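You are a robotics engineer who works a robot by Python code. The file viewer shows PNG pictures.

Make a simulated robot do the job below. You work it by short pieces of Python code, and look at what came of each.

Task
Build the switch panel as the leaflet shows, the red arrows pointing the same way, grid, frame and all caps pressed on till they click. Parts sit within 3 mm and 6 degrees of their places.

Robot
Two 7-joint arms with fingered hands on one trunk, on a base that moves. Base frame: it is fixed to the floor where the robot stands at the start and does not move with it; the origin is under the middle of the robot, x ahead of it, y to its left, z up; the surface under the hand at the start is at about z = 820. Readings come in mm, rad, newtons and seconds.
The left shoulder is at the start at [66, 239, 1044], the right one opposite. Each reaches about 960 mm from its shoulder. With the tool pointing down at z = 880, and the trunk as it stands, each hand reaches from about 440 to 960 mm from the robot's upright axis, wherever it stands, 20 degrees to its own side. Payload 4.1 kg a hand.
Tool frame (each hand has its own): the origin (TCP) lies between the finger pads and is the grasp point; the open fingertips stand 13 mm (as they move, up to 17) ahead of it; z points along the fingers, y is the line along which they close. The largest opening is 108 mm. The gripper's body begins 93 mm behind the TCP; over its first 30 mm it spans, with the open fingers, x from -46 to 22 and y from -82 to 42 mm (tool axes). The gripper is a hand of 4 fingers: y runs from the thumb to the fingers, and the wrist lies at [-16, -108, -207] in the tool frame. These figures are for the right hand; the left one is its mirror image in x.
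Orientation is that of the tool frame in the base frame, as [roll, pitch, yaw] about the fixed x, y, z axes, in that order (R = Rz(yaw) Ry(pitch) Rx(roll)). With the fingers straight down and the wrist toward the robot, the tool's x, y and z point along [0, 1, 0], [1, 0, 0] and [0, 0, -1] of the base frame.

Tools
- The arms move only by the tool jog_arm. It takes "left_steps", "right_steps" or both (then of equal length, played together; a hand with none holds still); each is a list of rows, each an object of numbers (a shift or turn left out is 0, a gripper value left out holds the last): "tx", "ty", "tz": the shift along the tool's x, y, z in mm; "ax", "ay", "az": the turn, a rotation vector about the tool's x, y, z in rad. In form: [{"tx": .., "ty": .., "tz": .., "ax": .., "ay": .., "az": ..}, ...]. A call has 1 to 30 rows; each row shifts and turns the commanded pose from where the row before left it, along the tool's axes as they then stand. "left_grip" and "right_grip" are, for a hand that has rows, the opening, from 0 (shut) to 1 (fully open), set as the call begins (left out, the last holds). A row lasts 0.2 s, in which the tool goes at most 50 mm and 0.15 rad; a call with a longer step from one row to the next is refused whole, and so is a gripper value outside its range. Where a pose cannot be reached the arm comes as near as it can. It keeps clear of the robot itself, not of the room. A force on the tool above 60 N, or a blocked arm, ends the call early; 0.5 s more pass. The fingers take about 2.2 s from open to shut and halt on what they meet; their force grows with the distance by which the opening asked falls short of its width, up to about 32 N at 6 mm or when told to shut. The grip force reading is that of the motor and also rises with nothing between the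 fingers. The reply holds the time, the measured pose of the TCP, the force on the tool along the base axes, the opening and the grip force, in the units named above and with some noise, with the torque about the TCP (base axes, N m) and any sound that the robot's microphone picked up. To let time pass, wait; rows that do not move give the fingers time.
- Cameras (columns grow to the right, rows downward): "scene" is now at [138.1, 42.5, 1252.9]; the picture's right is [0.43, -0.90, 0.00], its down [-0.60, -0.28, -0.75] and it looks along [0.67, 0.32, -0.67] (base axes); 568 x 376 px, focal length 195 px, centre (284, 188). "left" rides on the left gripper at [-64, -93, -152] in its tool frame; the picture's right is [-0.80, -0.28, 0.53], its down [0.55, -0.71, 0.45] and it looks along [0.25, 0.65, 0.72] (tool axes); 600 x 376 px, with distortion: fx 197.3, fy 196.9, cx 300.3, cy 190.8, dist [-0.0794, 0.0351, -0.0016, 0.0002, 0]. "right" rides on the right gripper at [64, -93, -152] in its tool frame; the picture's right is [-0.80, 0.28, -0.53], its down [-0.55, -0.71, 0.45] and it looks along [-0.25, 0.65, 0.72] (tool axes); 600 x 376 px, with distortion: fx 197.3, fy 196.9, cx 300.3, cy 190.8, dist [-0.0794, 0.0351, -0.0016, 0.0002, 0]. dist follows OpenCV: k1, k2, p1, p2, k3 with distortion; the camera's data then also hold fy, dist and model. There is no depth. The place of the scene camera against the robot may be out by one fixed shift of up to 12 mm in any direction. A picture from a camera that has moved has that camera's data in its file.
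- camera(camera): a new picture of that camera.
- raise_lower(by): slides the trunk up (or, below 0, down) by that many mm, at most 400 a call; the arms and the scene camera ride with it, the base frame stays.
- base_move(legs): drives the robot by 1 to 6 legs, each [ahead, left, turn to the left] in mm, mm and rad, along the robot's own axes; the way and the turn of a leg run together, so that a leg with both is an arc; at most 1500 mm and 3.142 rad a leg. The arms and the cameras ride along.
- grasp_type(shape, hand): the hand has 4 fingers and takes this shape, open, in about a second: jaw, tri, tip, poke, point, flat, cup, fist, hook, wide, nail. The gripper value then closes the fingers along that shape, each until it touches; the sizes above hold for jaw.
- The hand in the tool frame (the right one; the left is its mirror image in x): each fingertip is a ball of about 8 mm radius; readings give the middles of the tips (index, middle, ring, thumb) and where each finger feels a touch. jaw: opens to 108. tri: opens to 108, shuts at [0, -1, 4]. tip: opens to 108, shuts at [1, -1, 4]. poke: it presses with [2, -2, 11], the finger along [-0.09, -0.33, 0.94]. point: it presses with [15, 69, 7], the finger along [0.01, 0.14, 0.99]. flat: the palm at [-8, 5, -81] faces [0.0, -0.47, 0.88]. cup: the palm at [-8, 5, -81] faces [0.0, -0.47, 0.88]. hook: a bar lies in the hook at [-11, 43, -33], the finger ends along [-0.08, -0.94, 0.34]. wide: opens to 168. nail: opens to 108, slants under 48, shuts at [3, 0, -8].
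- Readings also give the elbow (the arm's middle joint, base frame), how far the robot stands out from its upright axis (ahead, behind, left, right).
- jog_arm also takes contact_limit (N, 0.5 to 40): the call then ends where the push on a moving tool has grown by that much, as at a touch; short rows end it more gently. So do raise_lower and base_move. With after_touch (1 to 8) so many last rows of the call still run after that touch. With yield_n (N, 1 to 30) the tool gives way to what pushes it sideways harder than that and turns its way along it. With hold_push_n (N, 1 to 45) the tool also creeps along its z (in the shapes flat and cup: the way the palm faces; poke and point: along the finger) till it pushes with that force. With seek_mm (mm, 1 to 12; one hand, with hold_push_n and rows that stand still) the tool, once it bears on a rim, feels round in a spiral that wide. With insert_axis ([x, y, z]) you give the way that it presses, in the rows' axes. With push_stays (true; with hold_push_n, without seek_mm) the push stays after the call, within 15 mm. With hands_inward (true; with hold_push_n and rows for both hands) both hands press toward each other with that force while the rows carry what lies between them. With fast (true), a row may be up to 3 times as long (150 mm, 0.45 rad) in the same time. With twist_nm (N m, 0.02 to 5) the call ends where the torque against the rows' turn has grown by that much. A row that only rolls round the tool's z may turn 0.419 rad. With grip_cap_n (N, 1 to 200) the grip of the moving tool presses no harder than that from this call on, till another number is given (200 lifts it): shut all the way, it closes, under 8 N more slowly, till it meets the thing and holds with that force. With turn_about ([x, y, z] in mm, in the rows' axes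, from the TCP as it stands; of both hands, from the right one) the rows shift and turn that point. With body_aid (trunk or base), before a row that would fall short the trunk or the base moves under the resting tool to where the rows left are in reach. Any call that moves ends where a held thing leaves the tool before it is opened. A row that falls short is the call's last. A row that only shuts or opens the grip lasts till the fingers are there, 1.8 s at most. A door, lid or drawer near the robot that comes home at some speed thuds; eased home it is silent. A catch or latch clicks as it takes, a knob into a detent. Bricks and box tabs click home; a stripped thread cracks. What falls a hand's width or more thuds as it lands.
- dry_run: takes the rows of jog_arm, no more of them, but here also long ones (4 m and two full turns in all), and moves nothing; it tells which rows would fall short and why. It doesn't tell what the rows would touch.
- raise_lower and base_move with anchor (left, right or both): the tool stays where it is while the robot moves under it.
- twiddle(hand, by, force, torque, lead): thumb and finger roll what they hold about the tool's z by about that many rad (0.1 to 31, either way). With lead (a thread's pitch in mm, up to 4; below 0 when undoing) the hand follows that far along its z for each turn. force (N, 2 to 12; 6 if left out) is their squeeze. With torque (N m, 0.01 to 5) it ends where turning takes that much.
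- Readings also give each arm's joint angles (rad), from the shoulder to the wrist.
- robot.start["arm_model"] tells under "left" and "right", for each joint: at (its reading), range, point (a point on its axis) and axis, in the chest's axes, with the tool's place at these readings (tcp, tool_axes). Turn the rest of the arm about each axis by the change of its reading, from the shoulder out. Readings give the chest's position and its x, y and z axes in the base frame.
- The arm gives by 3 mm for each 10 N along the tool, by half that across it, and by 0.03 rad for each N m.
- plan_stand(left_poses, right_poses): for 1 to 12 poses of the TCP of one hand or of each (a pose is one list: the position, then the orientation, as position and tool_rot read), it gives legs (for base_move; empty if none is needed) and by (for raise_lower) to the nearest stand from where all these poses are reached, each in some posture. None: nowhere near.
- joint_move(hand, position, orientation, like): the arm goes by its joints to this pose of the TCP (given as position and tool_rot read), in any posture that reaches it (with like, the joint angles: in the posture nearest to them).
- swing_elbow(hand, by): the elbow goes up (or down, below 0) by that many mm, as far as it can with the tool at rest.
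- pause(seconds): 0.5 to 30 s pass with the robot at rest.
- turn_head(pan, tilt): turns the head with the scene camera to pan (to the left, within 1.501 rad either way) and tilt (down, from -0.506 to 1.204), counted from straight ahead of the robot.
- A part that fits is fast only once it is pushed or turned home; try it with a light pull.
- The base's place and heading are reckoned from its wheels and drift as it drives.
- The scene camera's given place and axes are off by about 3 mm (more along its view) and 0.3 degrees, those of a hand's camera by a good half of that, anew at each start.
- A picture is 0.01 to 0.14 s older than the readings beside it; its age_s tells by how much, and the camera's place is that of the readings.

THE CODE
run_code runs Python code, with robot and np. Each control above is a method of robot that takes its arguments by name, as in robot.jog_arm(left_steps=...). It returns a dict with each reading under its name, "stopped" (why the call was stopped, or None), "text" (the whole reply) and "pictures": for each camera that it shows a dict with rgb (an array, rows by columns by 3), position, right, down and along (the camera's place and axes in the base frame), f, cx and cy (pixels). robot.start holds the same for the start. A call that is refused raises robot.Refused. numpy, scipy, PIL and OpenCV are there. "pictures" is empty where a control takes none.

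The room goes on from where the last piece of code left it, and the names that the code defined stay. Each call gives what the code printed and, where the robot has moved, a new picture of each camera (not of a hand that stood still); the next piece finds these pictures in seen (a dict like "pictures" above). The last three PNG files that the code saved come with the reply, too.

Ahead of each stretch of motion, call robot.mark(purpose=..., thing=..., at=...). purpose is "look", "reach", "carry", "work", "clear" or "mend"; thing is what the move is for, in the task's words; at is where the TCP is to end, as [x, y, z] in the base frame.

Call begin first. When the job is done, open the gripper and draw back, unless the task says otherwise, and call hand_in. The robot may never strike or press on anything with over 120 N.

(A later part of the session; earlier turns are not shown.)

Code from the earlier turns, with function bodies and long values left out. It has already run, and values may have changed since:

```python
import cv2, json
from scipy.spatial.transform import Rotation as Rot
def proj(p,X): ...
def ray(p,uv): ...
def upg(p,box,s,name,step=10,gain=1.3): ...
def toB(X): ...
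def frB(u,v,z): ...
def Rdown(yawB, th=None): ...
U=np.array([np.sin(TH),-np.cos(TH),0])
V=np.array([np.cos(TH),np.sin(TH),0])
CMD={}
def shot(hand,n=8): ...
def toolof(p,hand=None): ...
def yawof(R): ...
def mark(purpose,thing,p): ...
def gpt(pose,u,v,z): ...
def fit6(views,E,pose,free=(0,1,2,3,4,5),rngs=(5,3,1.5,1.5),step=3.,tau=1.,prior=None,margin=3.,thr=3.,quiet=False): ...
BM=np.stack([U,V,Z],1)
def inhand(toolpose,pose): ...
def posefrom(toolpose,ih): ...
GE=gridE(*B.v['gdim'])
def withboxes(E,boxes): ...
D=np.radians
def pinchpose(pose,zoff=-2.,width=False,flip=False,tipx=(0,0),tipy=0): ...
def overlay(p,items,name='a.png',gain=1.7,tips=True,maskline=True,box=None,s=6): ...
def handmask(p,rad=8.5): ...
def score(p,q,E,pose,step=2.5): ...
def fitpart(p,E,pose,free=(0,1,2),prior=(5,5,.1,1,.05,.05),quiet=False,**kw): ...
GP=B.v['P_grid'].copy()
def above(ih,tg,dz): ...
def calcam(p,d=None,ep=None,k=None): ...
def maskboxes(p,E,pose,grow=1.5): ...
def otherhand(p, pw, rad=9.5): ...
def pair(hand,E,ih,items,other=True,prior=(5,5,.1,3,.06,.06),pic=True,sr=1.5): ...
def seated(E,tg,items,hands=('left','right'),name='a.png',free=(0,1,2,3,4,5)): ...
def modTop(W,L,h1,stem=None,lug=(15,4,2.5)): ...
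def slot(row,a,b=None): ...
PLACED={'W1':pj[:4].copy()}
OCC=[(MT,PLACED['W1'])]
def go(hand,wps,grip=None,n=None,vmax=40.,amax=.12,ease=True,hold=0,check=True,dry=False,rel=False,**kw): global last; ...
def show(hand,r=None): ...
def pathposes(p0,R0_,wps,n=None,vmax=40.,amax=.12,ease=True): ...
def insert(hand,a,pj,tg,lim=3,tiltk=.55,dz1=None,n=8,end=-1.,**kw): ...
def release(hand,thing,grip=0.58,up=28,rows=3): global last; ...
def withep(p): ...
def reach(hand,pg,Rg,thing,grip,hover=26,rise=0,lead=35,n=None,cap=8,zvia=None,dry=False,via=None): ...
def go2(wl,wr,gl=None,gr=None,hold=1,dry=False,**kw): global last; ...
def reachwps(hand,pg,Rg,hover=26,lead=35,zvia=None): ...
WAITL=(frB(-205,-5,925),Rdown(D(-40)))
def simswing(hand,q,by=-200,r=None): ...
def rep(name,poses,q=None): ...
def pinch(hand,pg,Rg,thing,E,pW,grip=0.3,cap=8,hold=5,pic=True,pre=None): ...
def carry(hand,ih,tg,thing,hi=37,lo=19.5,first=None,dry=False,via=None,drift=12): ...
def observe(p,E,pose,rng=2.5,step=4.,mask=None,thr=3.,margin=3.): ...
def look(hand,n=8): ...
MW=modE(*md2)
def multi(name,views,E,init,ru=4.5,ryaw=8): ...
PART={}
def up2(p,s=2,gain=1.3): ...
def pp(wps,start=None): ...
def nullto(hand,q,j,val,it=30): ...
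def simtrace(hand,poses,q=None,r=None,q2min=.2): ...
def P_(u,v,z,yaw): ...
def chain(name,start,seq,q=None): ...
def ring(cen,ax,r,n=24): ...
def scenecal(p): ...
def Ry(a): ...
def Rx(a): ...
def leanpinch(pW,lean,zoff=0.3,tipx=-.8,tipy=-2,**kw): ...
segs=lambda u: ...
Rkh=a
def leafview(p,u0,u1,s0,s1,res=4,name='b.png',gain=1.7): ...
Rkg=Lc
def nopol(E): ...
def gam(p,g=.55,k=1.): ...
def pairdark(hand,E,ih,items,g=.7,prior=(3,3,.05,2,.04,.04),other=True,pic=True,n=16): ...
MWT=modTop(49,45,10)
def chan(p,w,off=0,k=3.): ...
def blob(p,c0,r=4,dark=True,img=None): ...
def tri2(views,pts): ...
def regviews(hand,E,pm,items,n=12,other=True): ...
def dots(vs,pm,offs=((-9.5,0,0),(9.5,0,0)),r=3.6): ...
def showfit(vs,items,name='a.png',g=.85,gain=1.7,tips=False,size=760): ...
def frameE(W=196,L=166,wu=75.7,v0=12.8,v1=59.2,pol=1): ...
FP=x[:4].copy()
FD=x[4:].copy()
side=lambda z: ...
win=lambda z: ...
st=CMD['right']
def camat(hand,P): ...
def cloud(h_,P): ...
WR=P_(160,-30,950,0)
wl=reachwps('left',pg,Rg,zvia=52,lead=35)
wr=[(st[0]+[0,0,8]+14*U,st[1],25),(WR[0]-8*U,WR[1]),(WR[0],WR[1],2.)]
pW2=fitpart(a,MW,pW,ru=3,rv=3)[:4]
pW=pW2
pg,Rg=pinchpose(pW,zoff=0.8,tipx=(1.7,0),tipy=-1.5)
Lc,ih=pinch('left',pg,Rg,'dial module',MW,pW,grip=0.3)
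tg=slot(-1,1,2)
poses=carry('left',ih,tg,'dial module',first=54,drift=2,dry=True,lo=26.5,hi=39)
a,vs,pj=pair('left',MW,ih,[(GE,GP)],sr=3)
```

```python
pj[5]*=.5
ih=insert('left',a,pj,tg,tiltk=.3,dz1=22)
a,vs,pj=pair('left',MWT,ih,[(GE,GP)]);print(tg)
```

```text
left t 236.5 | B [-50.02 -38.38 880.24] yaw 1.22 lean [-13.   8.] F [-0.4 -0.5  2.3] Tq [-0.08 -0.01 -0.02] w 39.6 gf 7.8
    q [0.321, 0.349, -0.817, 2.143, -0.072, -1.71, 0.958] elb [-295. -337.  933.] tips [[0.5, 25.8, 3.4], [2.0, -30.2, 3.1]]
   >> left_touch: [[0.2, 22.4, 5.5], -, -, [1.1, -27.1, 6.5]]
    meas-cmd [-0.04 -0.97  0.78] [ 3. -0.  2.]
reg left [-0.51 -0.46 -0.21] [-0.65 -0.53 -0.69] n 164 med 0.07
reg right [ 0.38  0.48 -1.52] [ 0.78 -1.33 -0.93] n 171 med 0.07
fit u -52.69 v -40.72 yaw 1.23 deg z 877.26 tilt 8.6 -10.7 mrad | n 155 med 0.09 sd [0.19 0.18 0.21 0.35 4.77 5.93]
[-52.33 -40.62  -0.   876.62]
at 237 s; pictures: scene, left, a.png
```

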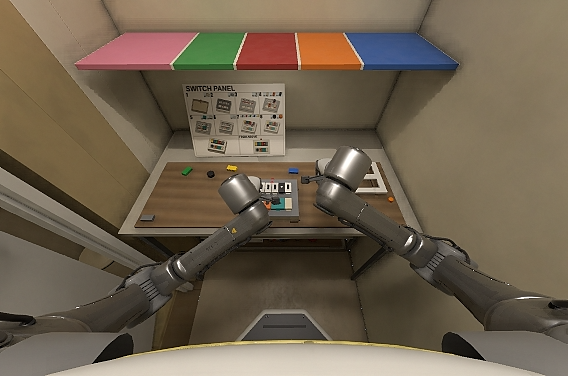

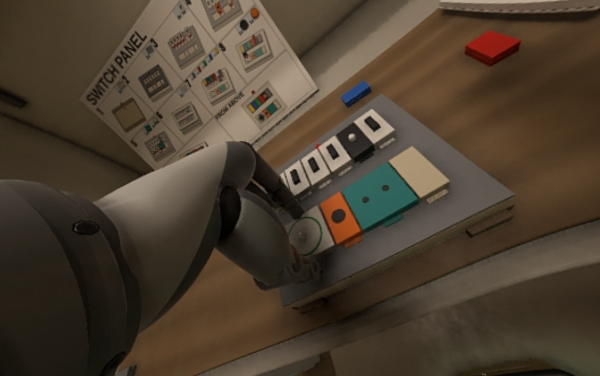

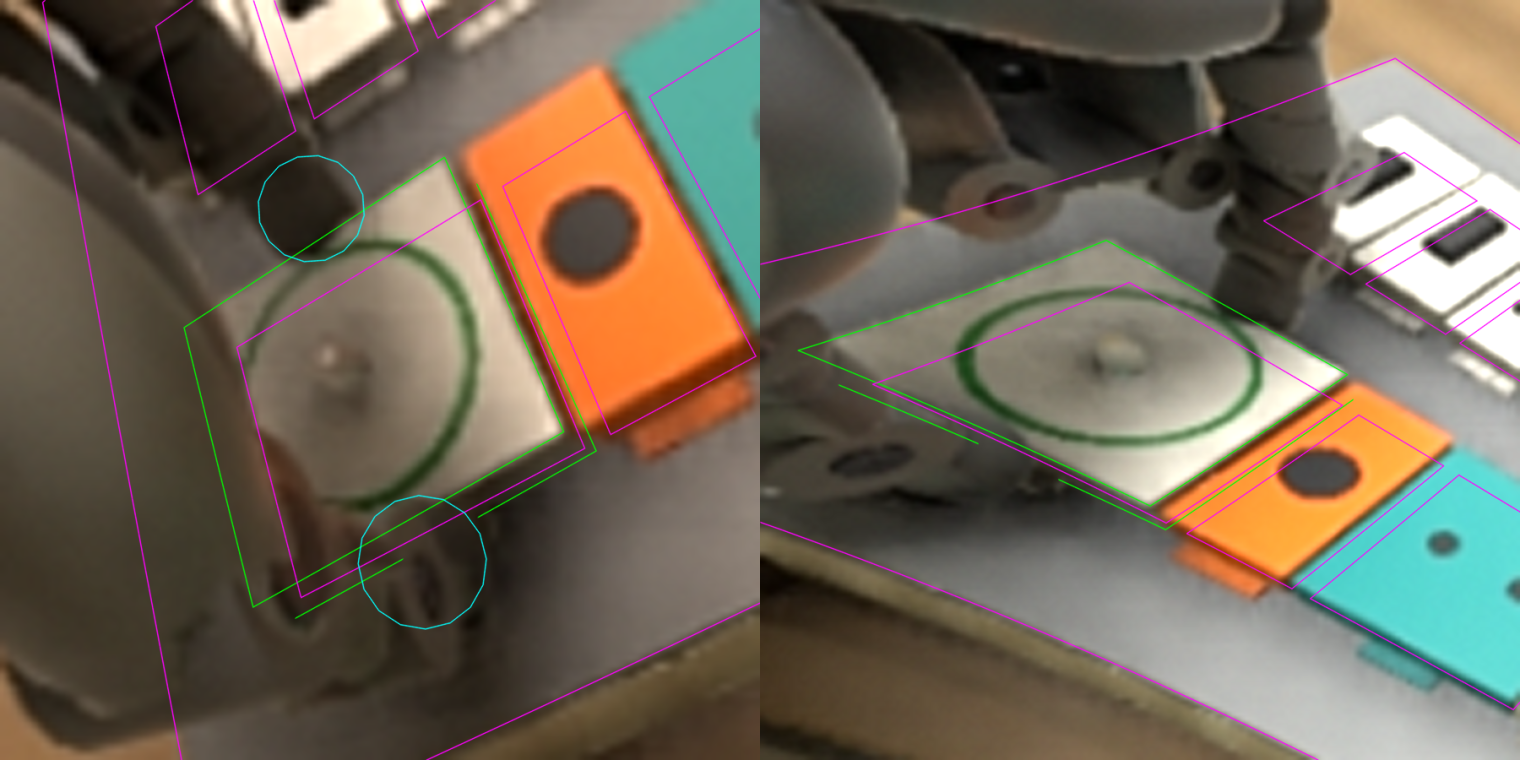

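```python
release('left','dial module',grip=0.47,up=28)
vs,pj=seated(MWT,tg,[(GE,GP)],hands=('left','right'))
PLACED['dial']=pj[:4];OCC.append((MWT,pj[:4].copy()))
Ls,Rs=vs
```

```text
left t 238.8 | B [-50.1  -38.56 906.29] yaw 1.21 lean [-12.  10.] F [ 0.  -0.5  0.3] Tq [ 0.01 -0.03  0.01] w 53.6 gf 0.1
    q [0.353, 0.337, -0.792, 2.19, -0.049, -1.785, 0.939] elb [-291. -329.  934.] tips [[0.5, 33.9, 3.9], [3.6, -34.3, 3.7]]
reg left [-0.16 -0.53  0.39] [-0.05 -1.29 -1.9 ] n 193 med 0.08
reg right [-0.    0.68 -1.57] [ 1.41  0.03 -1.09] n 194 med 0.07
fit u -52.69 v -40.26 yaw -0.04 deg z 876.08 tilt 9.3 -3.3 mrad | n 206 med 0.11 sd [0.19 0.15 0.2  0.34 5.09 5.55]
   target [-52.33 -40.62  -0.   876.62]
at 239 s; pictures: scene, left, a.png
```

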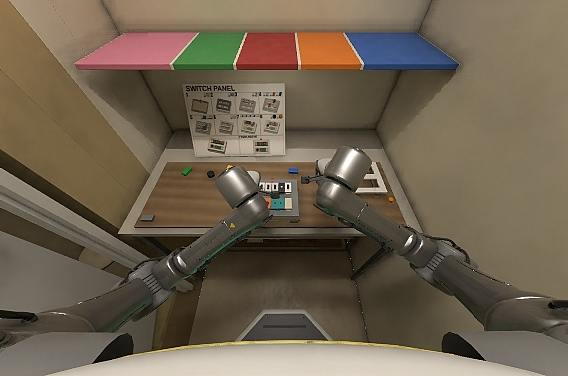

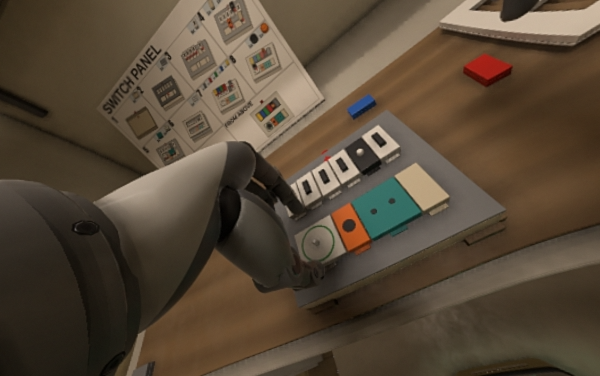

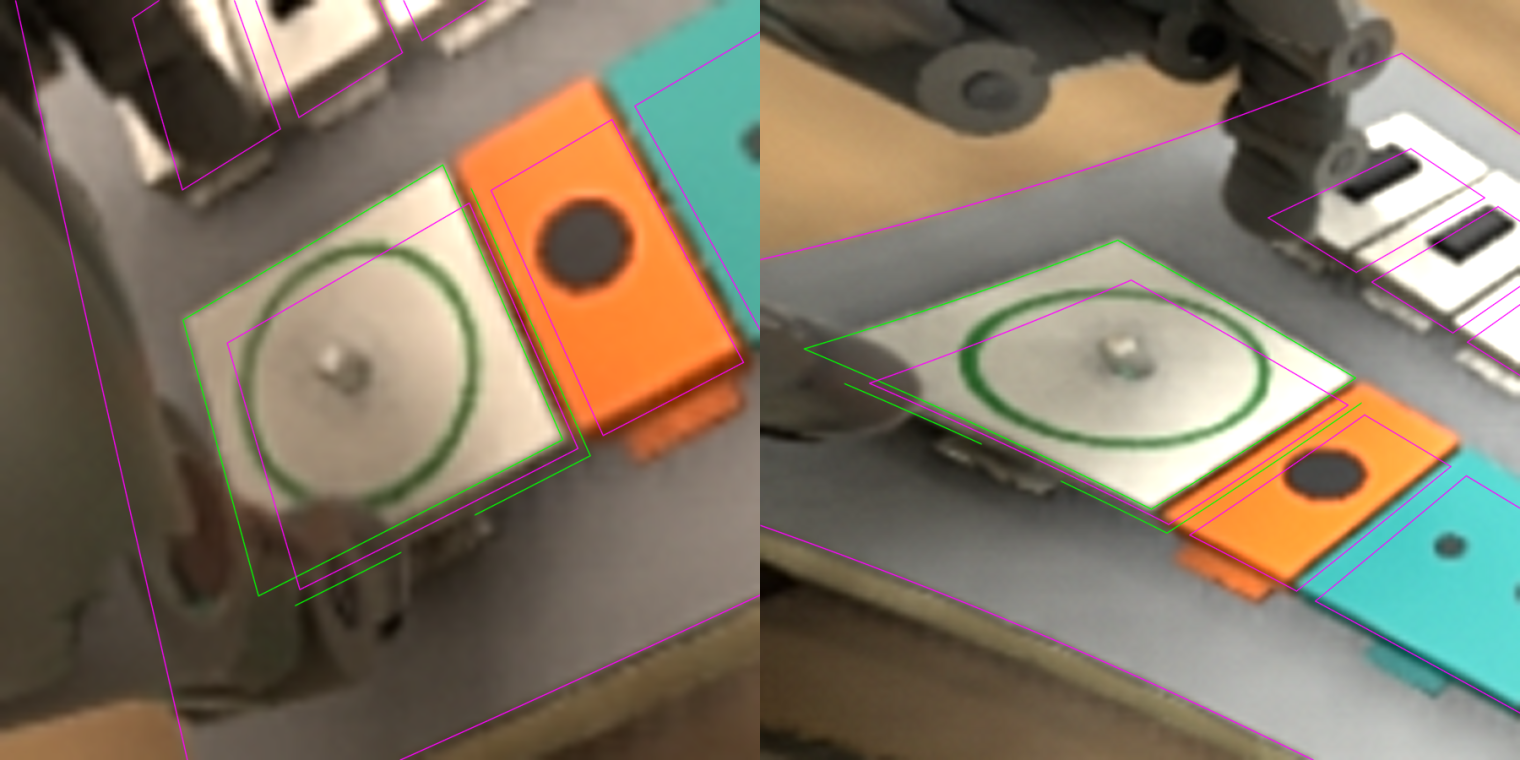

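```python
mark('reach','frame',frB(FP[0],FP[1],FP[3]))
last=robot.grasp_type(shape='nail',hand='right');show('right');print(last['right_fingertips'])
Rn0=shot('right',8)
last=robot.swing_elbow(hand='right',by=-55);show('right')
hov=P_(FP[0],FP[1],FP[3]+22,np.degrees(FP[2]))
wr=[(hov[0]+[0,0,30]-35*U-22*V,hov[1]),(hov[0]+[0,0,10],hov[1],22),(hov[0],hov[1],8)]
pl,Rl=CMD['left'];print(WAITL if not isinstance(WAITL,tuple) else toB(WAITL[0]))
wl=[(pl+[0,0,8]-12*U,Rl,25),P_(-204,-6,925,-40)]
rep('frame',pathposes(*CMD['right'],wr))
go2(wl,wr,dry=True)
```

```text
right t 239.7 | B [160.48 -30.37 948.82] yaw 0.05 lean [-5. -5.] F [ 0.6  0.2 -0.2] Tq [-0.01 -0.01  0.  ] w 103.9 gf 0.1
    q [0.475, 0.464, -0.782, 2.285, 0.157, -1.855, 1.035] elb [ 421. -283.  974.] tips [[0.2, 59.6, 3.8], [-7.1, -60.7, 2.4]]
[[0.2, 59.6, 3.8], [-9.1, -3.8, -51.1], [-26.8, -6.8, -60.4], [-7.1, -60.7, 2.4]]
right t 240.8 | B [158.43 -31.67 949.34] yaw 0.18 lean [-1. -2.] F [-0.1 -0.1 -0.3] Tq [ 0.03 -0.02 -0.01] w 103.9 gf 0.0
    q [0.335, 0.166, -0.567, 2.231, -0.079, -1.892, 0.648] elb [ 319. -334.  919.] tips [[0.2, 59.6, 3.8], [-7.1, -60.7, 2.4]]
[-205.   -5.  925.]
frame max u 428.0 end [ 427. -312.  958.] err 0.0 lim 0.14 [ 0.38  0.43 -0.25  1.76  0.28 -1.39  0.41]
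left sim: err 0.0 limit margin 0.21 q [ 0.3   0.86 -0.42  2.19  0.88 -1.26  0.17] elbow [-466. -355. 1037.] hand[R,L,shelf,table,leaf] [501. 248. 197.  34. 194.] elb [830. 181. 556. 210. 562.] rows 11
right sim: err 0.0 limit margin 0.14 q [ 0.38  0.42 -0.23  1.75  0.28 -1.39  0.4 ] elbow [ 424. -312.  957.] hand[R,L,shelf,table,leaf] [141. 622. 184.   0.  79.] elb [115. 885. 543. 203. 558.] rows 11
hands apart 59
at 241 s; pictures: scene, right
```

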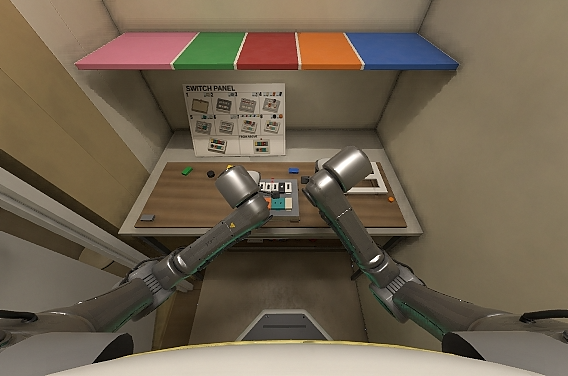

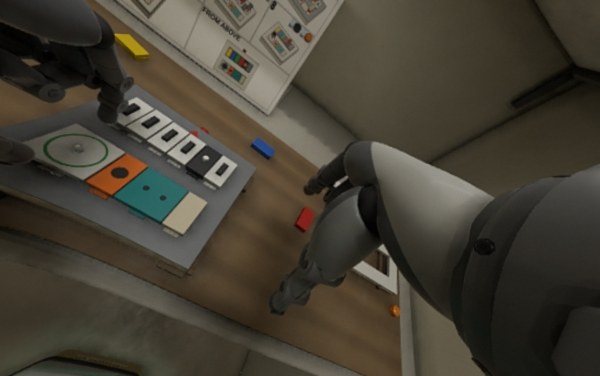

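```python
go2(wl,wr,gr=0.36)
print(last['right_fingertips'])
Rf1=look('right',16);Lf1=look('left',16)
upg(Rf1,(255,170,365,300),8,'a.png',gain=2.0)
upg(Lf1,(330,20,600,220),5,'b.png',gain=1.7)
```

```text
left sim: err 0.0 limit margin 0.21 q [ 0.3   0.86 -0.42  2.19  0.88 -1.26  0.17] elbow [-466. -355. 1037.] hand[R,L,shelf,table,leaf] [501. 248. 197.  34. 194.] elb [830. 181. 556. 210. 562.] rows 11
right sim: err 0.0 limit margin 0.14 q [ 0.38  0.42 -0.23  1.75  0.28 -1.39  0.4 ] elbow [ 424. -312.  957.] hand[R,L,shelf,table,leaf] [141. 622. 184.   0.  79.] elb [115. 885. 543. 203. 558.] rows 11
hands apart 59
left t 243.2 | B [-205.27   -5.64  925.57] yaw -39.86 lean [-3. -1.] F [-0.1 -1.1  0.2] Tq [ 0.02 -0.05  0.03] w 52.5 gf 0.0
    q [0.3, 0.871, -0.428, 2.199, 0.873, -1.258, 0.176] elb [-469. -356. 1040.] tips [[0.5, 33.9, 3.9], [3.6, -34.3, 3.7]]
    meas-cmd [-1.27  0.36  0.57] [ 2.  1. -2.]
right t 243.2 | B [345.97 112.26 869.72] yaw 0.09 lean [1. 1.] F [ 0.3 -0.6  0.1] Tq [ 0.03 -0.    0.  ] w 39.0 gf 0.1
    q [0.38, 0.447, -0.271, 1.763, 0.291, -1.377, 0.436] elb [ 434. -312.  960.] tips [[1.0, 26.7, -8.3], [-0.8, -27.7, -9.4]]
    meas-cmd [-1.57  1.84 -1.45] [-1. -1. -3.]
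[[1.0, 26.7, -8.3], [-9.1, -3.8, -51.1], [-26.3, -8.0, -59.9], [-0.8, -27.7, -9.4]]
at 243 s; pictures: scene, right, left, a.png, b.png
```

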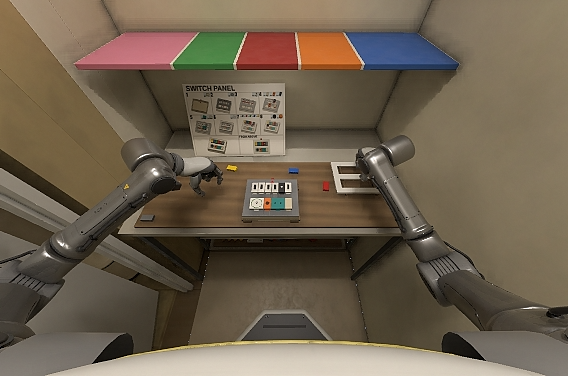

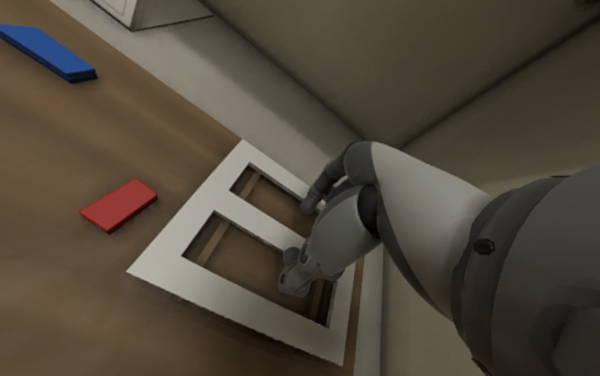

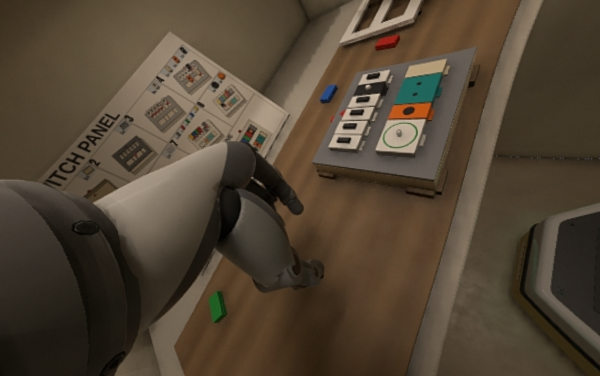

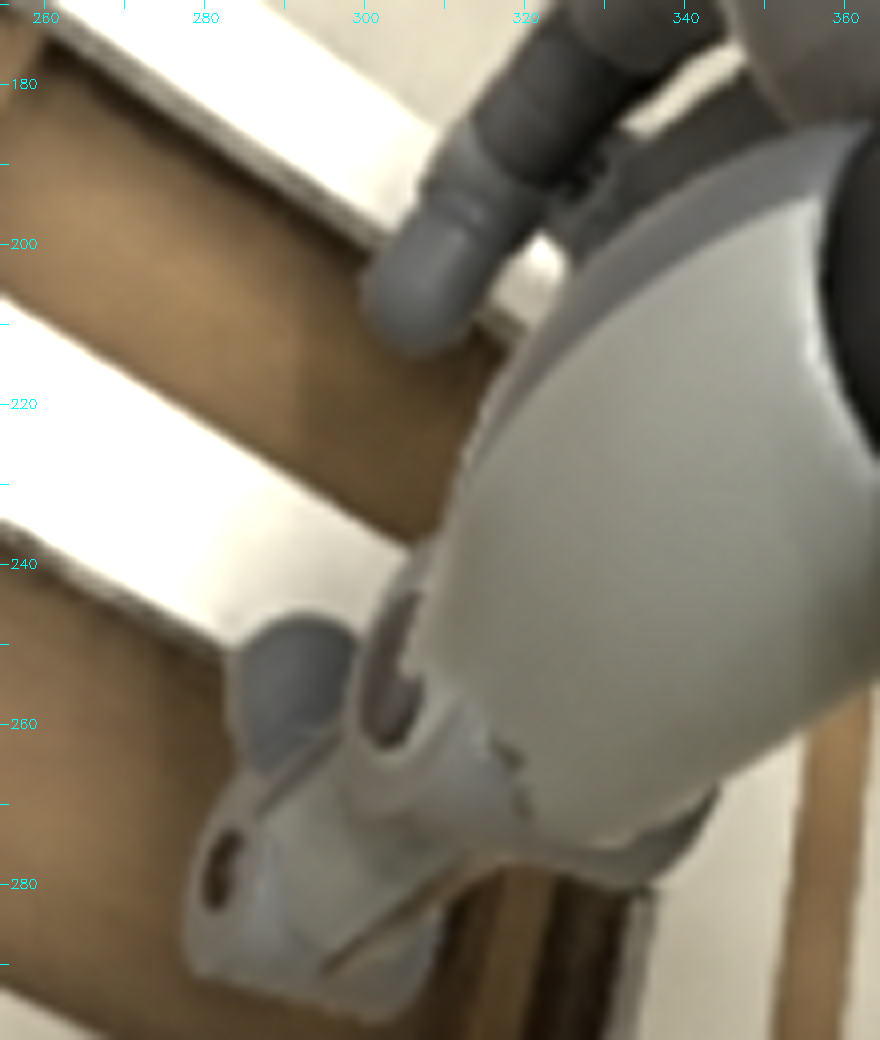

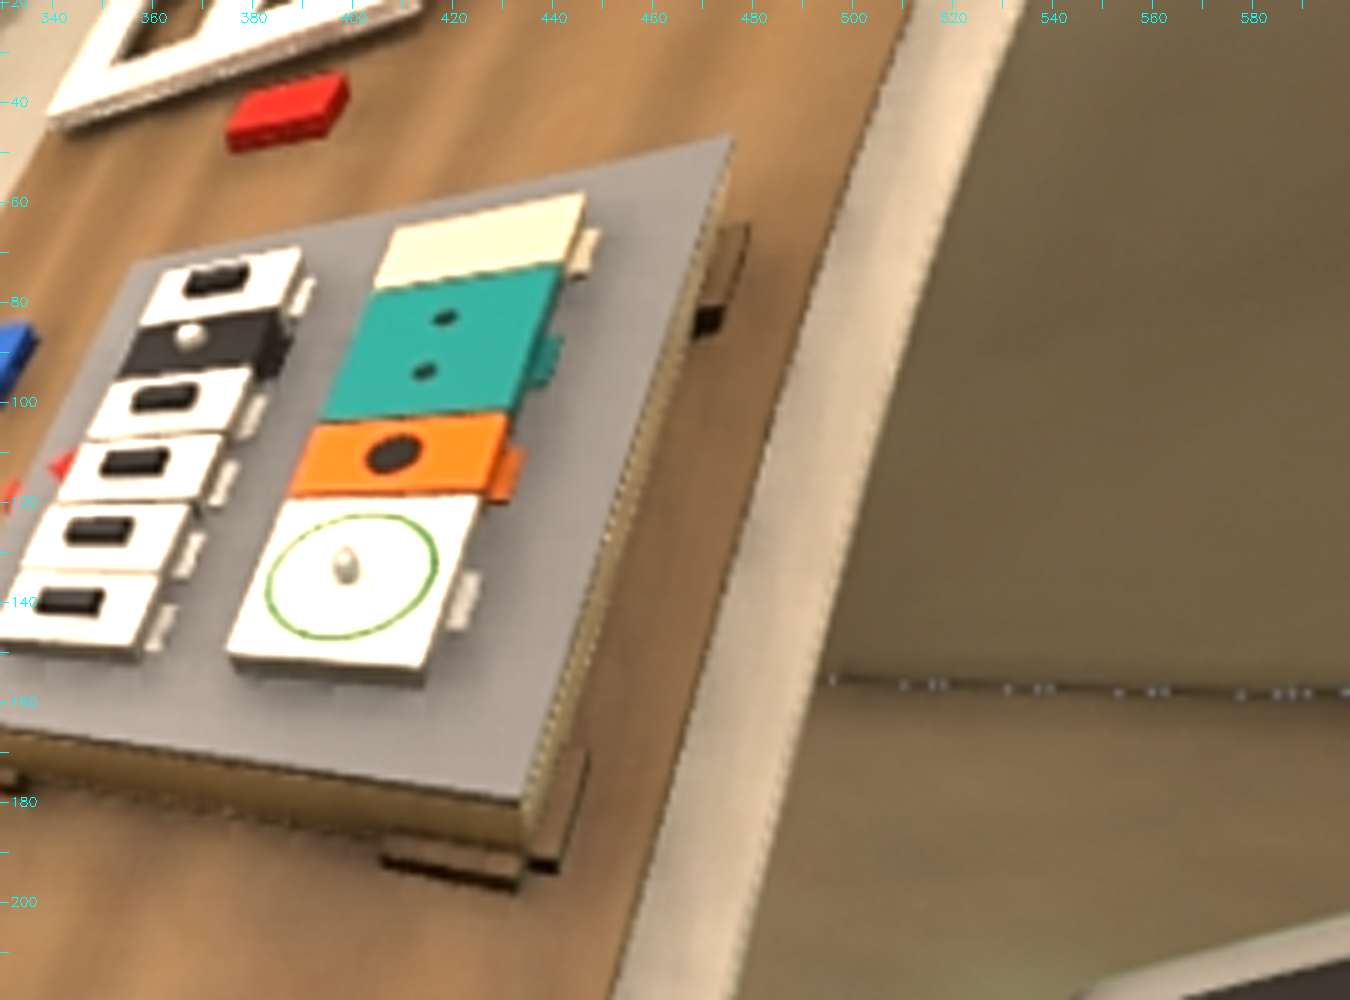

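```python
def handmask(p,rad=8.5):
    left=p['hand']=='left';q=calcam(p);tp,tR=toolof(p)
    nail=p['tips'][0][2]<-3
    pts=[(0,178),(40,180),(92,200),(224,138),(250,139),(262,156),(270,175),(262,200),(278,218),(284,250),(270,290),(255,290),(250,278),(214,250),(140,334),(120,376),(0,376)]
    base=np.array(pts,float)
    if not left: base[:,0]=599-base[:,0]
    mk=np.zeros((376,600),np.uint8);cv2.fillPoly(mk,[np.round(base).astype(np.int32)],1)
    sx=-1 if left else 1
    def ball(P,r):
        P=tp+tR@P;a=proj(q,P);d=np.linalg.norm(P-q['position']);cv2.circle(mk,(int(round(a[0])),int(round(a[1]))),int(round(r*205/d)),1,-1)
    roots=[np.array([10*sx,45,-75.]),None,None,np.array([-3*sx,-30,-75.])]
    for i,(t_,rt) in enumerate(zip(p['tips'],roots)):
        if rt is None: ball(t_,rad);continue
        if nail:
            j=t_+(np.array([0,12,-9.]) if i==0 else np.array([-1*sx,-19,-8.]));r2=rad+(0 if i==0 else 3.5)
            for f_ in np.linspace(0,1,8): ball(t_+f_*(j-t_),rad+f_*(r2-rad))
            for f_ in np.linspace(0,1,20): ball(j+f_*(rt-j),r2+(rad+4-r2)*f_)
        else:
            for f_ in np.linspace(0,1,24): ball(t_+f_*(rt-t_),rad+4*f_)
    return mk>0
FE=withboxes(frameE(*FD),[(-1,1,-1,1,-1,0)])
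Rf1['mask']=handmask(Rf1);Rf1['occ']=[]
pF=fit6([Rf1],FE,FP,free=(0,1,2,3),rngs=(3,2,1.3,1.2),step=3,tau=0)
overlay(Rf1,[(FE,pF)],box=(110,120,380,376),s=4,gain=1.5);print(inhand(toolof(Rf1),pF)[0],toB(toolof(Rf1)[0]))
```

```text
fit u 346.88 v 111.43 yaw -0.16 deg z 848.01 tilt 0.0 0.0 mrad | n 354 med 0.13 sd [0.05 0.04 0.04 0.09 0.   0.  ]
[-0.88 -0.86 21.71] [345.97 112.26 869.72]
at 243 s; pictures: a.png
```

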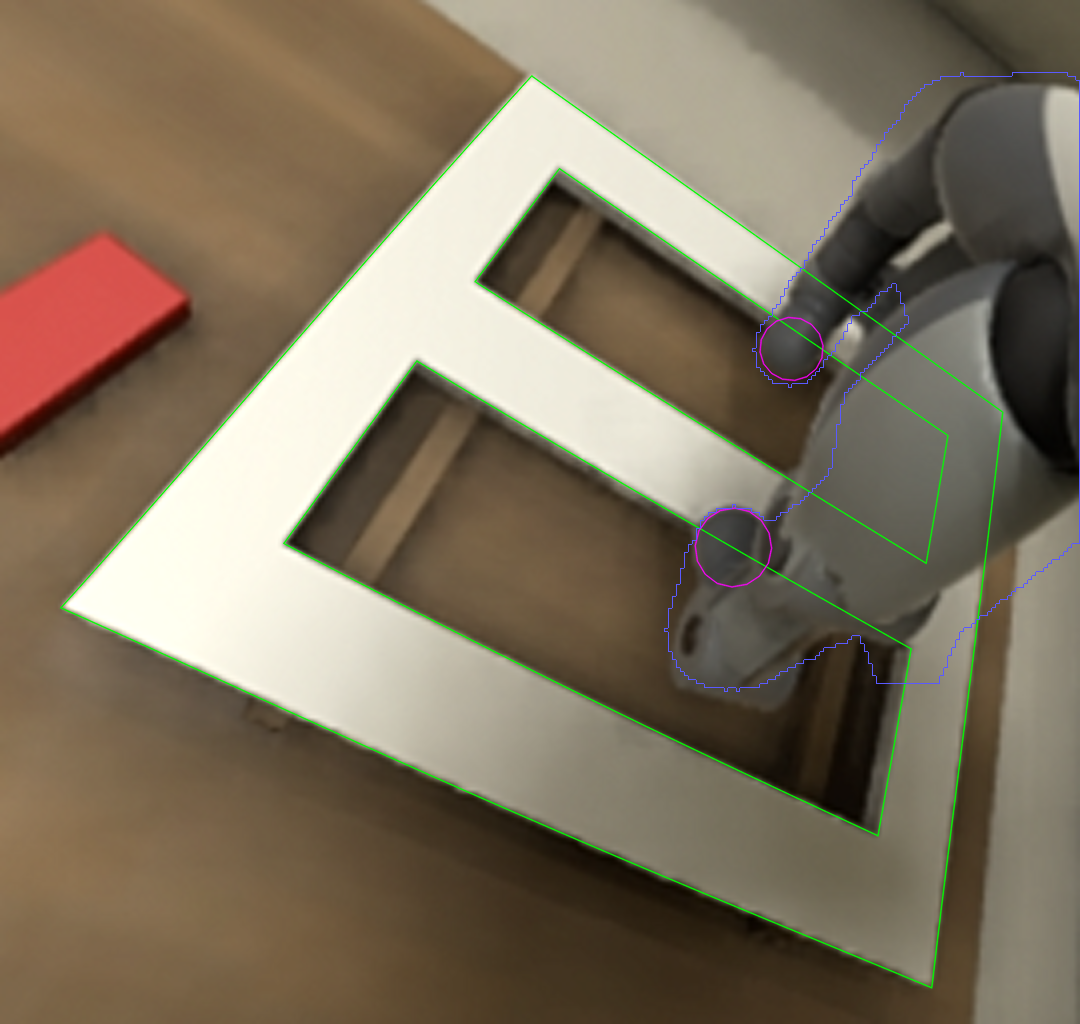

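```python
def ontool(p,px,ax,val):
    q=calcam(p);tp,tR=toolof(p);o=tR.T@(q['position']-tp);d=tR.T@np.ravel(ray(q,np.array(px,float)));return o+d*(val-o[ax])/d[ax]
for x_ in (4,6,8,10): print(x_,ontool(Rf1,(282.5,278.3),0,x_),ontool(Rf1,(303.3,254),0,x_+4))
Sn=shot('scene',16);upg(Sn,(345,140,405,200),15,'a.png',gain=1.6)
```

```text
4 [  4.   -49.69 -15.31] [  8.   -38.12 -43.54]
6 [  6.   -51.11 -19.83] [ 10.   -40.04 -47.4 ]
8 [  8.   -52.53 -24.35] [ 12.   -41.96 -51.25]
10 [ 10.   -53.95 -28.87] [ 14.   -43.87 -55.11]
at 243 s; pictures: a.png
```

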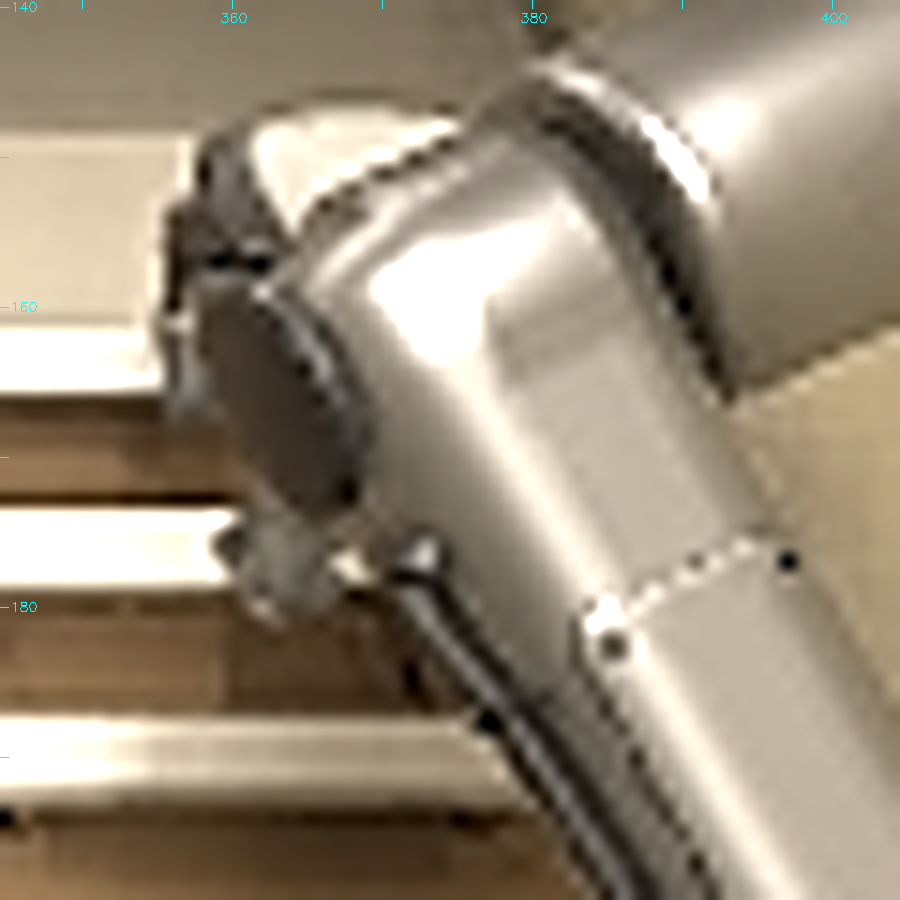

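```python
Rg=Rdown(D(-.1));pg=frB(pF[0],pF[1],pF[3])-Rg@np.array([.6,-.6,-6.])
mark('reach','frame',pg)
r=go('right',[(pg+[0,0,14],Rg),(pg,Rg)],n=3,ease=False,rel=True,contact_limit=5,check=False)
Rf2=look('right',8);Rf2['occ']=[]
pF2=fit6([Rf2],FE,pF,free=(0,1,2,3),rngs=(3,2,1.3,1.2),step=3,tau=0);print(inhand(toolof(Rf2),pF2)[0])
overlay(Rf2,[(FE,pF2)],box=(240,160,360,310),s=7,gain=1.7)
```

```text
right t 244.7 | B [347.29 111.   842.46] yaw 0.19 lean [2. 0.] F [ 0.5  1.1 -0.1] Tq [0.01 0.01 0.01] w 39.0 gf 0.0
    q [0.36, 0.445, -0.295, 1.709, 0.278, -1.3, 0.44] elb [ 431. -319.  960.] tips [[1.0, 26.7, -8.3], [-0.8, -27.7, -9.4]]
    meas-cmd [-1.72  0.85 -1.  ] [-2. -3. -8.]
fit u 347.19 v 109.83 yaw -0.05 deg z 849.38 tilt 0.0 0.0 mrad | n 354 med 0.14 sd [0.05 0.04 0.03 0.07 0.   0.  ]
[ 0.09 -1.17 -6.92]
at 245 s; pictures: scene, right, a.png
```

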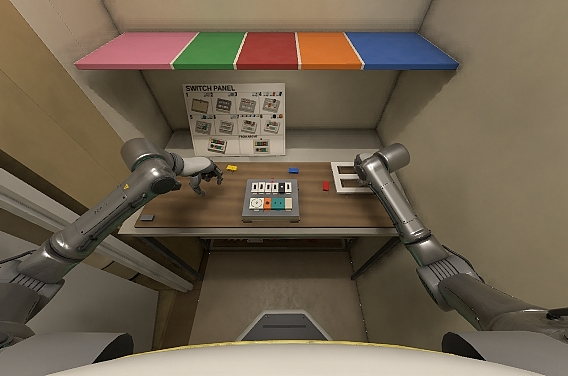

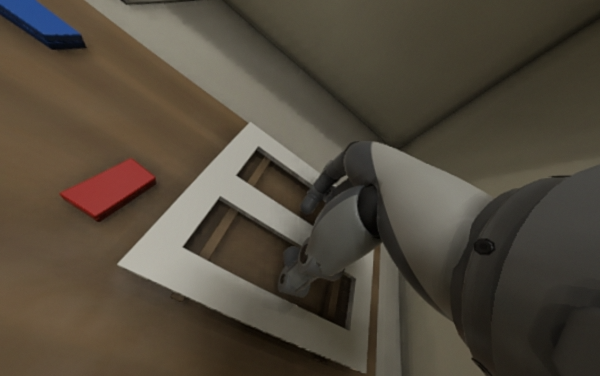

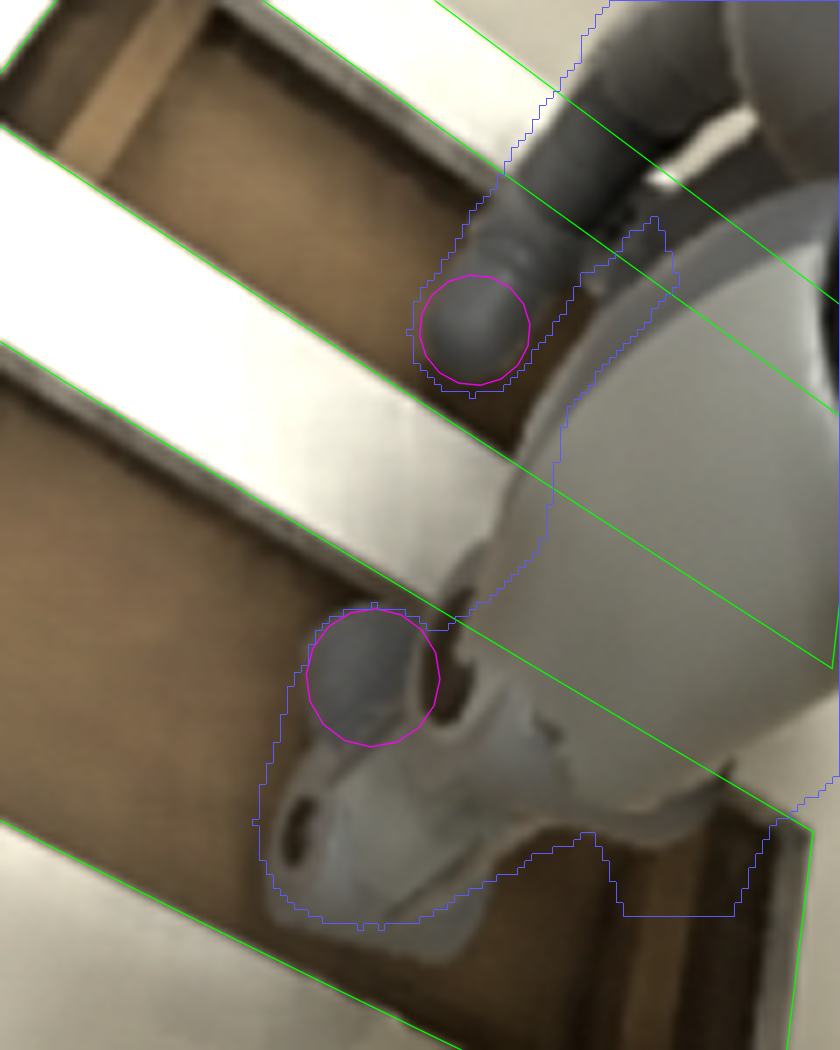

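```python
go('right',[],grip=0.05,grip_cap_n=10,hold=5)
Rf3=look('right',8);Rf3['occ']=[]
pF3=fit6([Rf3],FE,pF2,rngs=(3,2,1.3,1.2),step=3,tau=0);ih=inhand(toolof(Rf3),pF3);print(ih[0],Rot.from_matrix(ih[1]@Rdown(0).T@BM).as_rotvec()*1e3)
overlay(Rf3,[(FE,pF3)],box=(240,160,360,310),s=7,gain=1.7);None
```

```text
right t 247.0 | B [347.36 110.93 842.7 ] yaw 0.16 lean [2. 1.] F [-0.8 -0.2  0.1] Tq [-0.02  0.03 -0.06] w 21.7 gf 10.3
    q [0.358, 0.443, -0.293, 1.71, 0.278, -1.3, 0.44] elb [ 432. -317.  956.] tips [[2.6, 18.1, -7.9], [0.8, -17.6, -8.8]]
   >> right_mean force: [-0.1, -0.2, 0.39]
   >> right_touch: [[2.1, 13.3, -6.2], -, -, [-1.0, -11.8, -4.9]]
    meas-cmd [-0.79  0.35 -0.26] [-2. -2. -5.]
fit u 346.88 v 110.90 yaw 0.30 deg z 849.36 tilt -0.9 0.8 mrad | n 342 med 0.10 sd [0.06 0.05 0.04 0.09 2.03 1.86]
[ 0.47 -0.03 -6.66] [-0.04  2.75 -2.32]
at 247 s; pictures: scene, right, a.png
```

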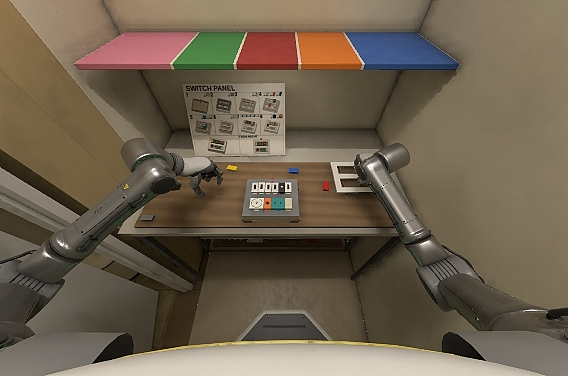

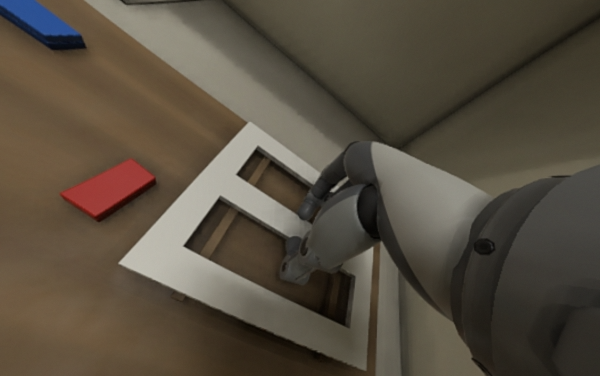

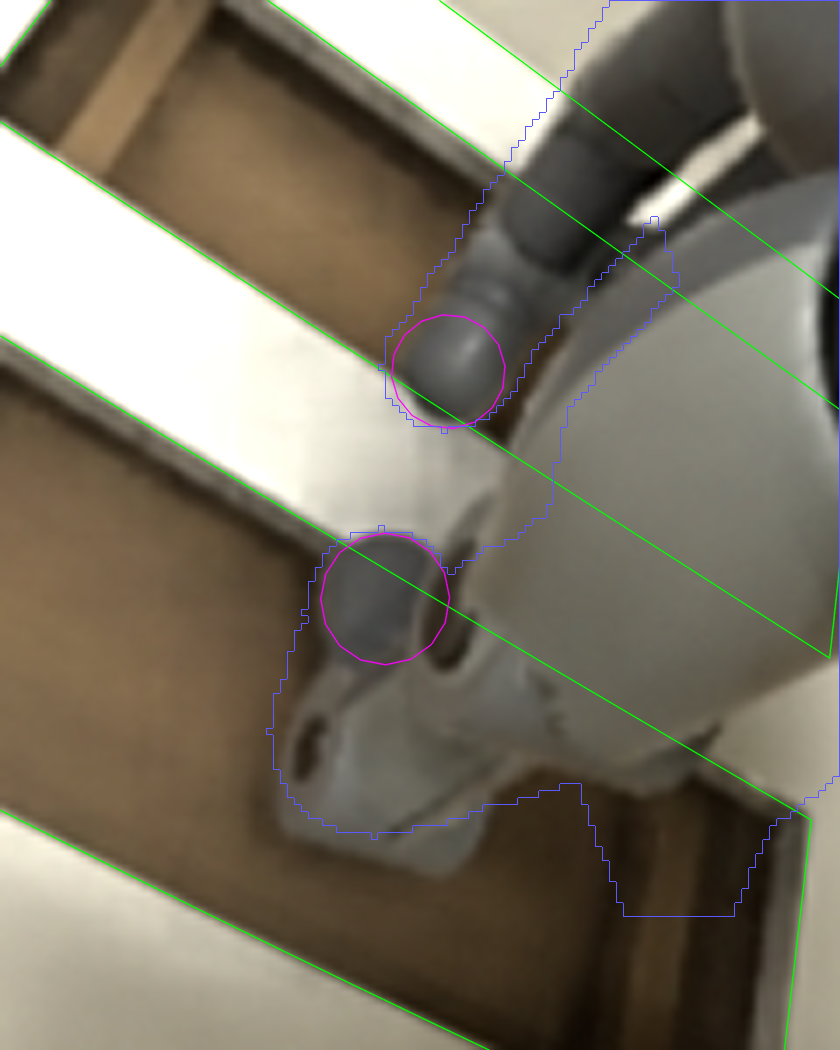

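```python
TF=np.array([GP[0],GP[1],GP[2],875.6])
mark('carry','frame',above(ih,TF,0)[0])
p0,R0_=CMD['right']
go('right',[(p0+[0,0,6],R0_,4),(p0+[0,0,30],R0_,10)],hold=2)
Rf4=look('right',8);Rf4['occ']=[]
pF4=fit6([Rf4],FE,posefrom(toolof(Rf4),ih),rngs=(5,3,2,1.3,1.2),step=3,tau=0);ih4=inhand(toolof(Rf4),pF4);print(ih4[0],Rot.from_matrix(ih4[1]@Rdown(0).T@BM).as_rotvec()*1e3)
overlay(Rf4,[(FE,pF4)],box=(100,100,390,376),s=3.6,gain=1.6);None
```

```text
right sim: err 0.0 limit margin 0.62 q [ 0.38  0.46 -0.28  1.77  0.3  -1.38  0.45] elbow [ 437. -310.  961.] hand[R,L,shelf,table,leaf] [141. 798. 210.   0.  66.] elb [103. 981. 543. 206. 561.] rows 7
right t 248.9 | B [347.04 111.61 872.92] yaw 0.16 lean [ 3. -1.] F [-0.6  0.5 -2.2] Tq [0.   0.01 0.  ] w 16.4 gf 10.5
    q [0.382, 0.459, -0.278, 1.766, 0.3, -1.377, 0.447] elb [ 434. -312.  962.] tips [[2.3, 16.4, -7.2], [1.2, -17.0, -8.4]]
   >> right_mean force: [-0.27, -0.14, -0.79]
   >> right_touch: [[-2.2, 13.6, -1.4], -, -, [-3.9, -12.0, -1.8]]
    meas-cmd [-0.71  0.86  0.09] [ 0. -2. -3.]
fit u 350.33 v 112.73 yaw 2.79 deg z 869.88 tilt 39.1 -25.3 mrad | n 113 med 0.38 sd [0.12 0.09 0.06 0.42 9.31 7.57]
[-3.28  1.12  3.05] [ 23.78 -37.1  -45.85]
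at 249 s; pictures: scene, right, a.png
```

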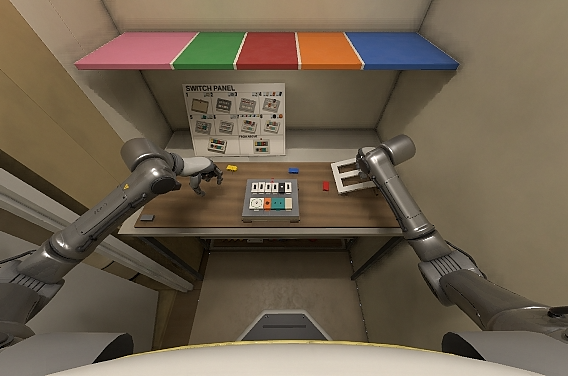

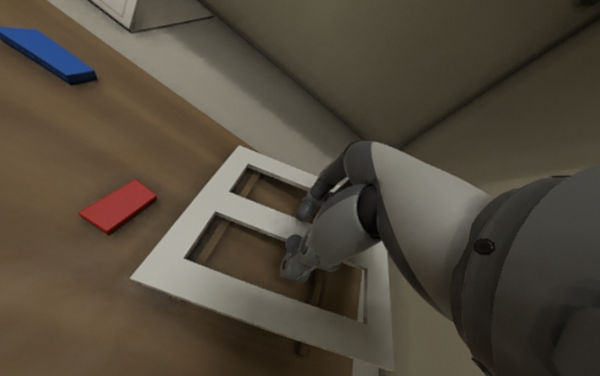

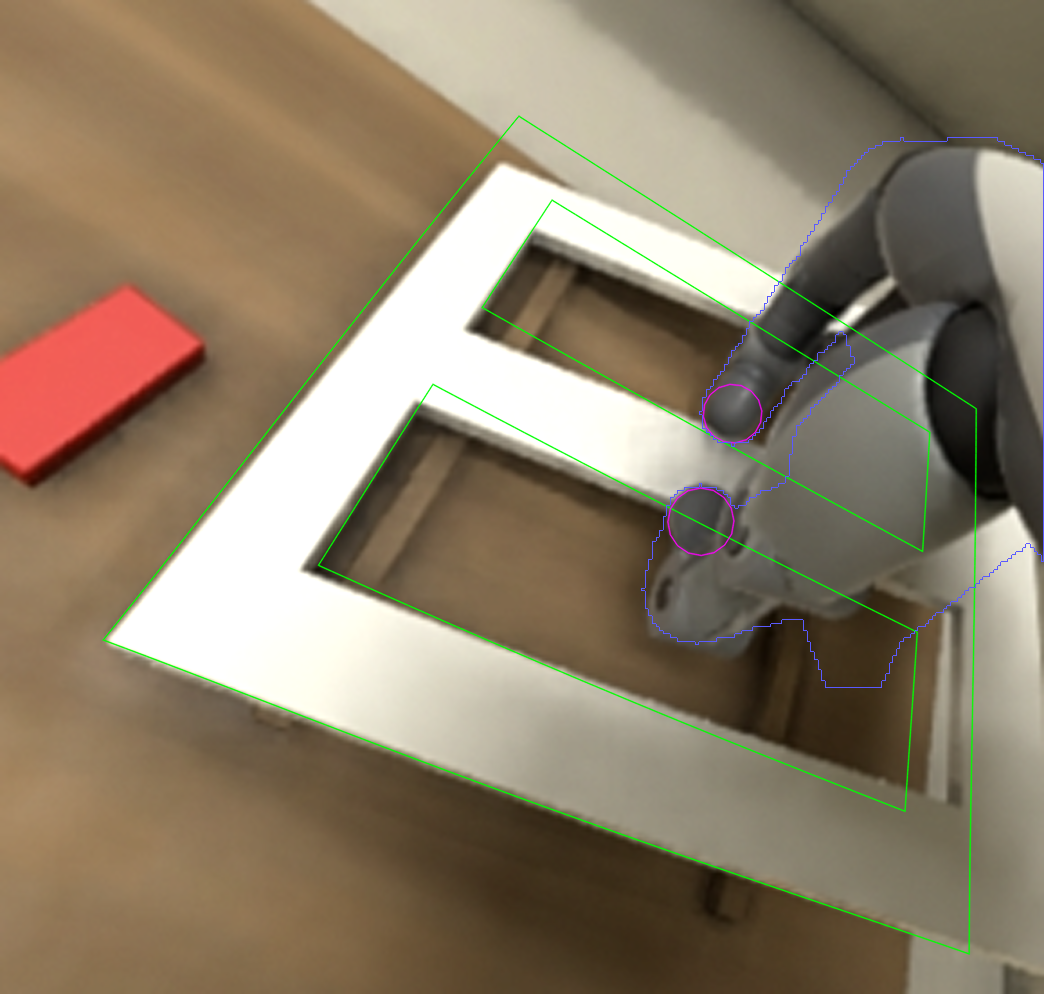

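```python
best=[]
for t in np.arange(.1,.45,.03):
    for du in (-6,-3,0,3):
      for y in (-2,0,2):
        ps=np.array([347+du,111.5,D(y),874.5,t,0]);best.append((score(Rf4,calcam(Rf4),FE,ps,5),ps))
ps=max(best,key=lambda x:x[0])[1];print(ps)
pF4=fit6([Rf4],FE,ps,rngs=(6,4,3,2,1.3,1.2),step=3,tau=0,prior=(10,10,.2,10,.3,.3));ih4=inhand(toolof(Rf4),pF4);print(ih4[0])
print([toB(gpt(pF4,a_,b_,-8.7)) for a_,b_ in ((-98,-83),(-98,83),(-59,-83),(-59,83))])
overlay(Rf4,[(FE,pF4)],box=(100,100,410,376),s=3.6,gain=1.6)
```

```text
[350.   111.5    0.   874.5    0.37   0.  ]
fit u 349.84 v 112.19 yaw 1.95 deg z 877.19 tilt 328.5 -69.5 mrad | n 277 med 0.24 sd [0.1  0.07 0.06 0.24 3.64 3.19]
[-2.82  0.57 -4.26]
[array([254.73,  25.9 , 842.07]), array([249.08, 191.8 , 830.54]), array([293.7 ,  27.23, 854.88]), array([288.05, 193.13, 843.35])]
at 249 s; pictures: a.png
```

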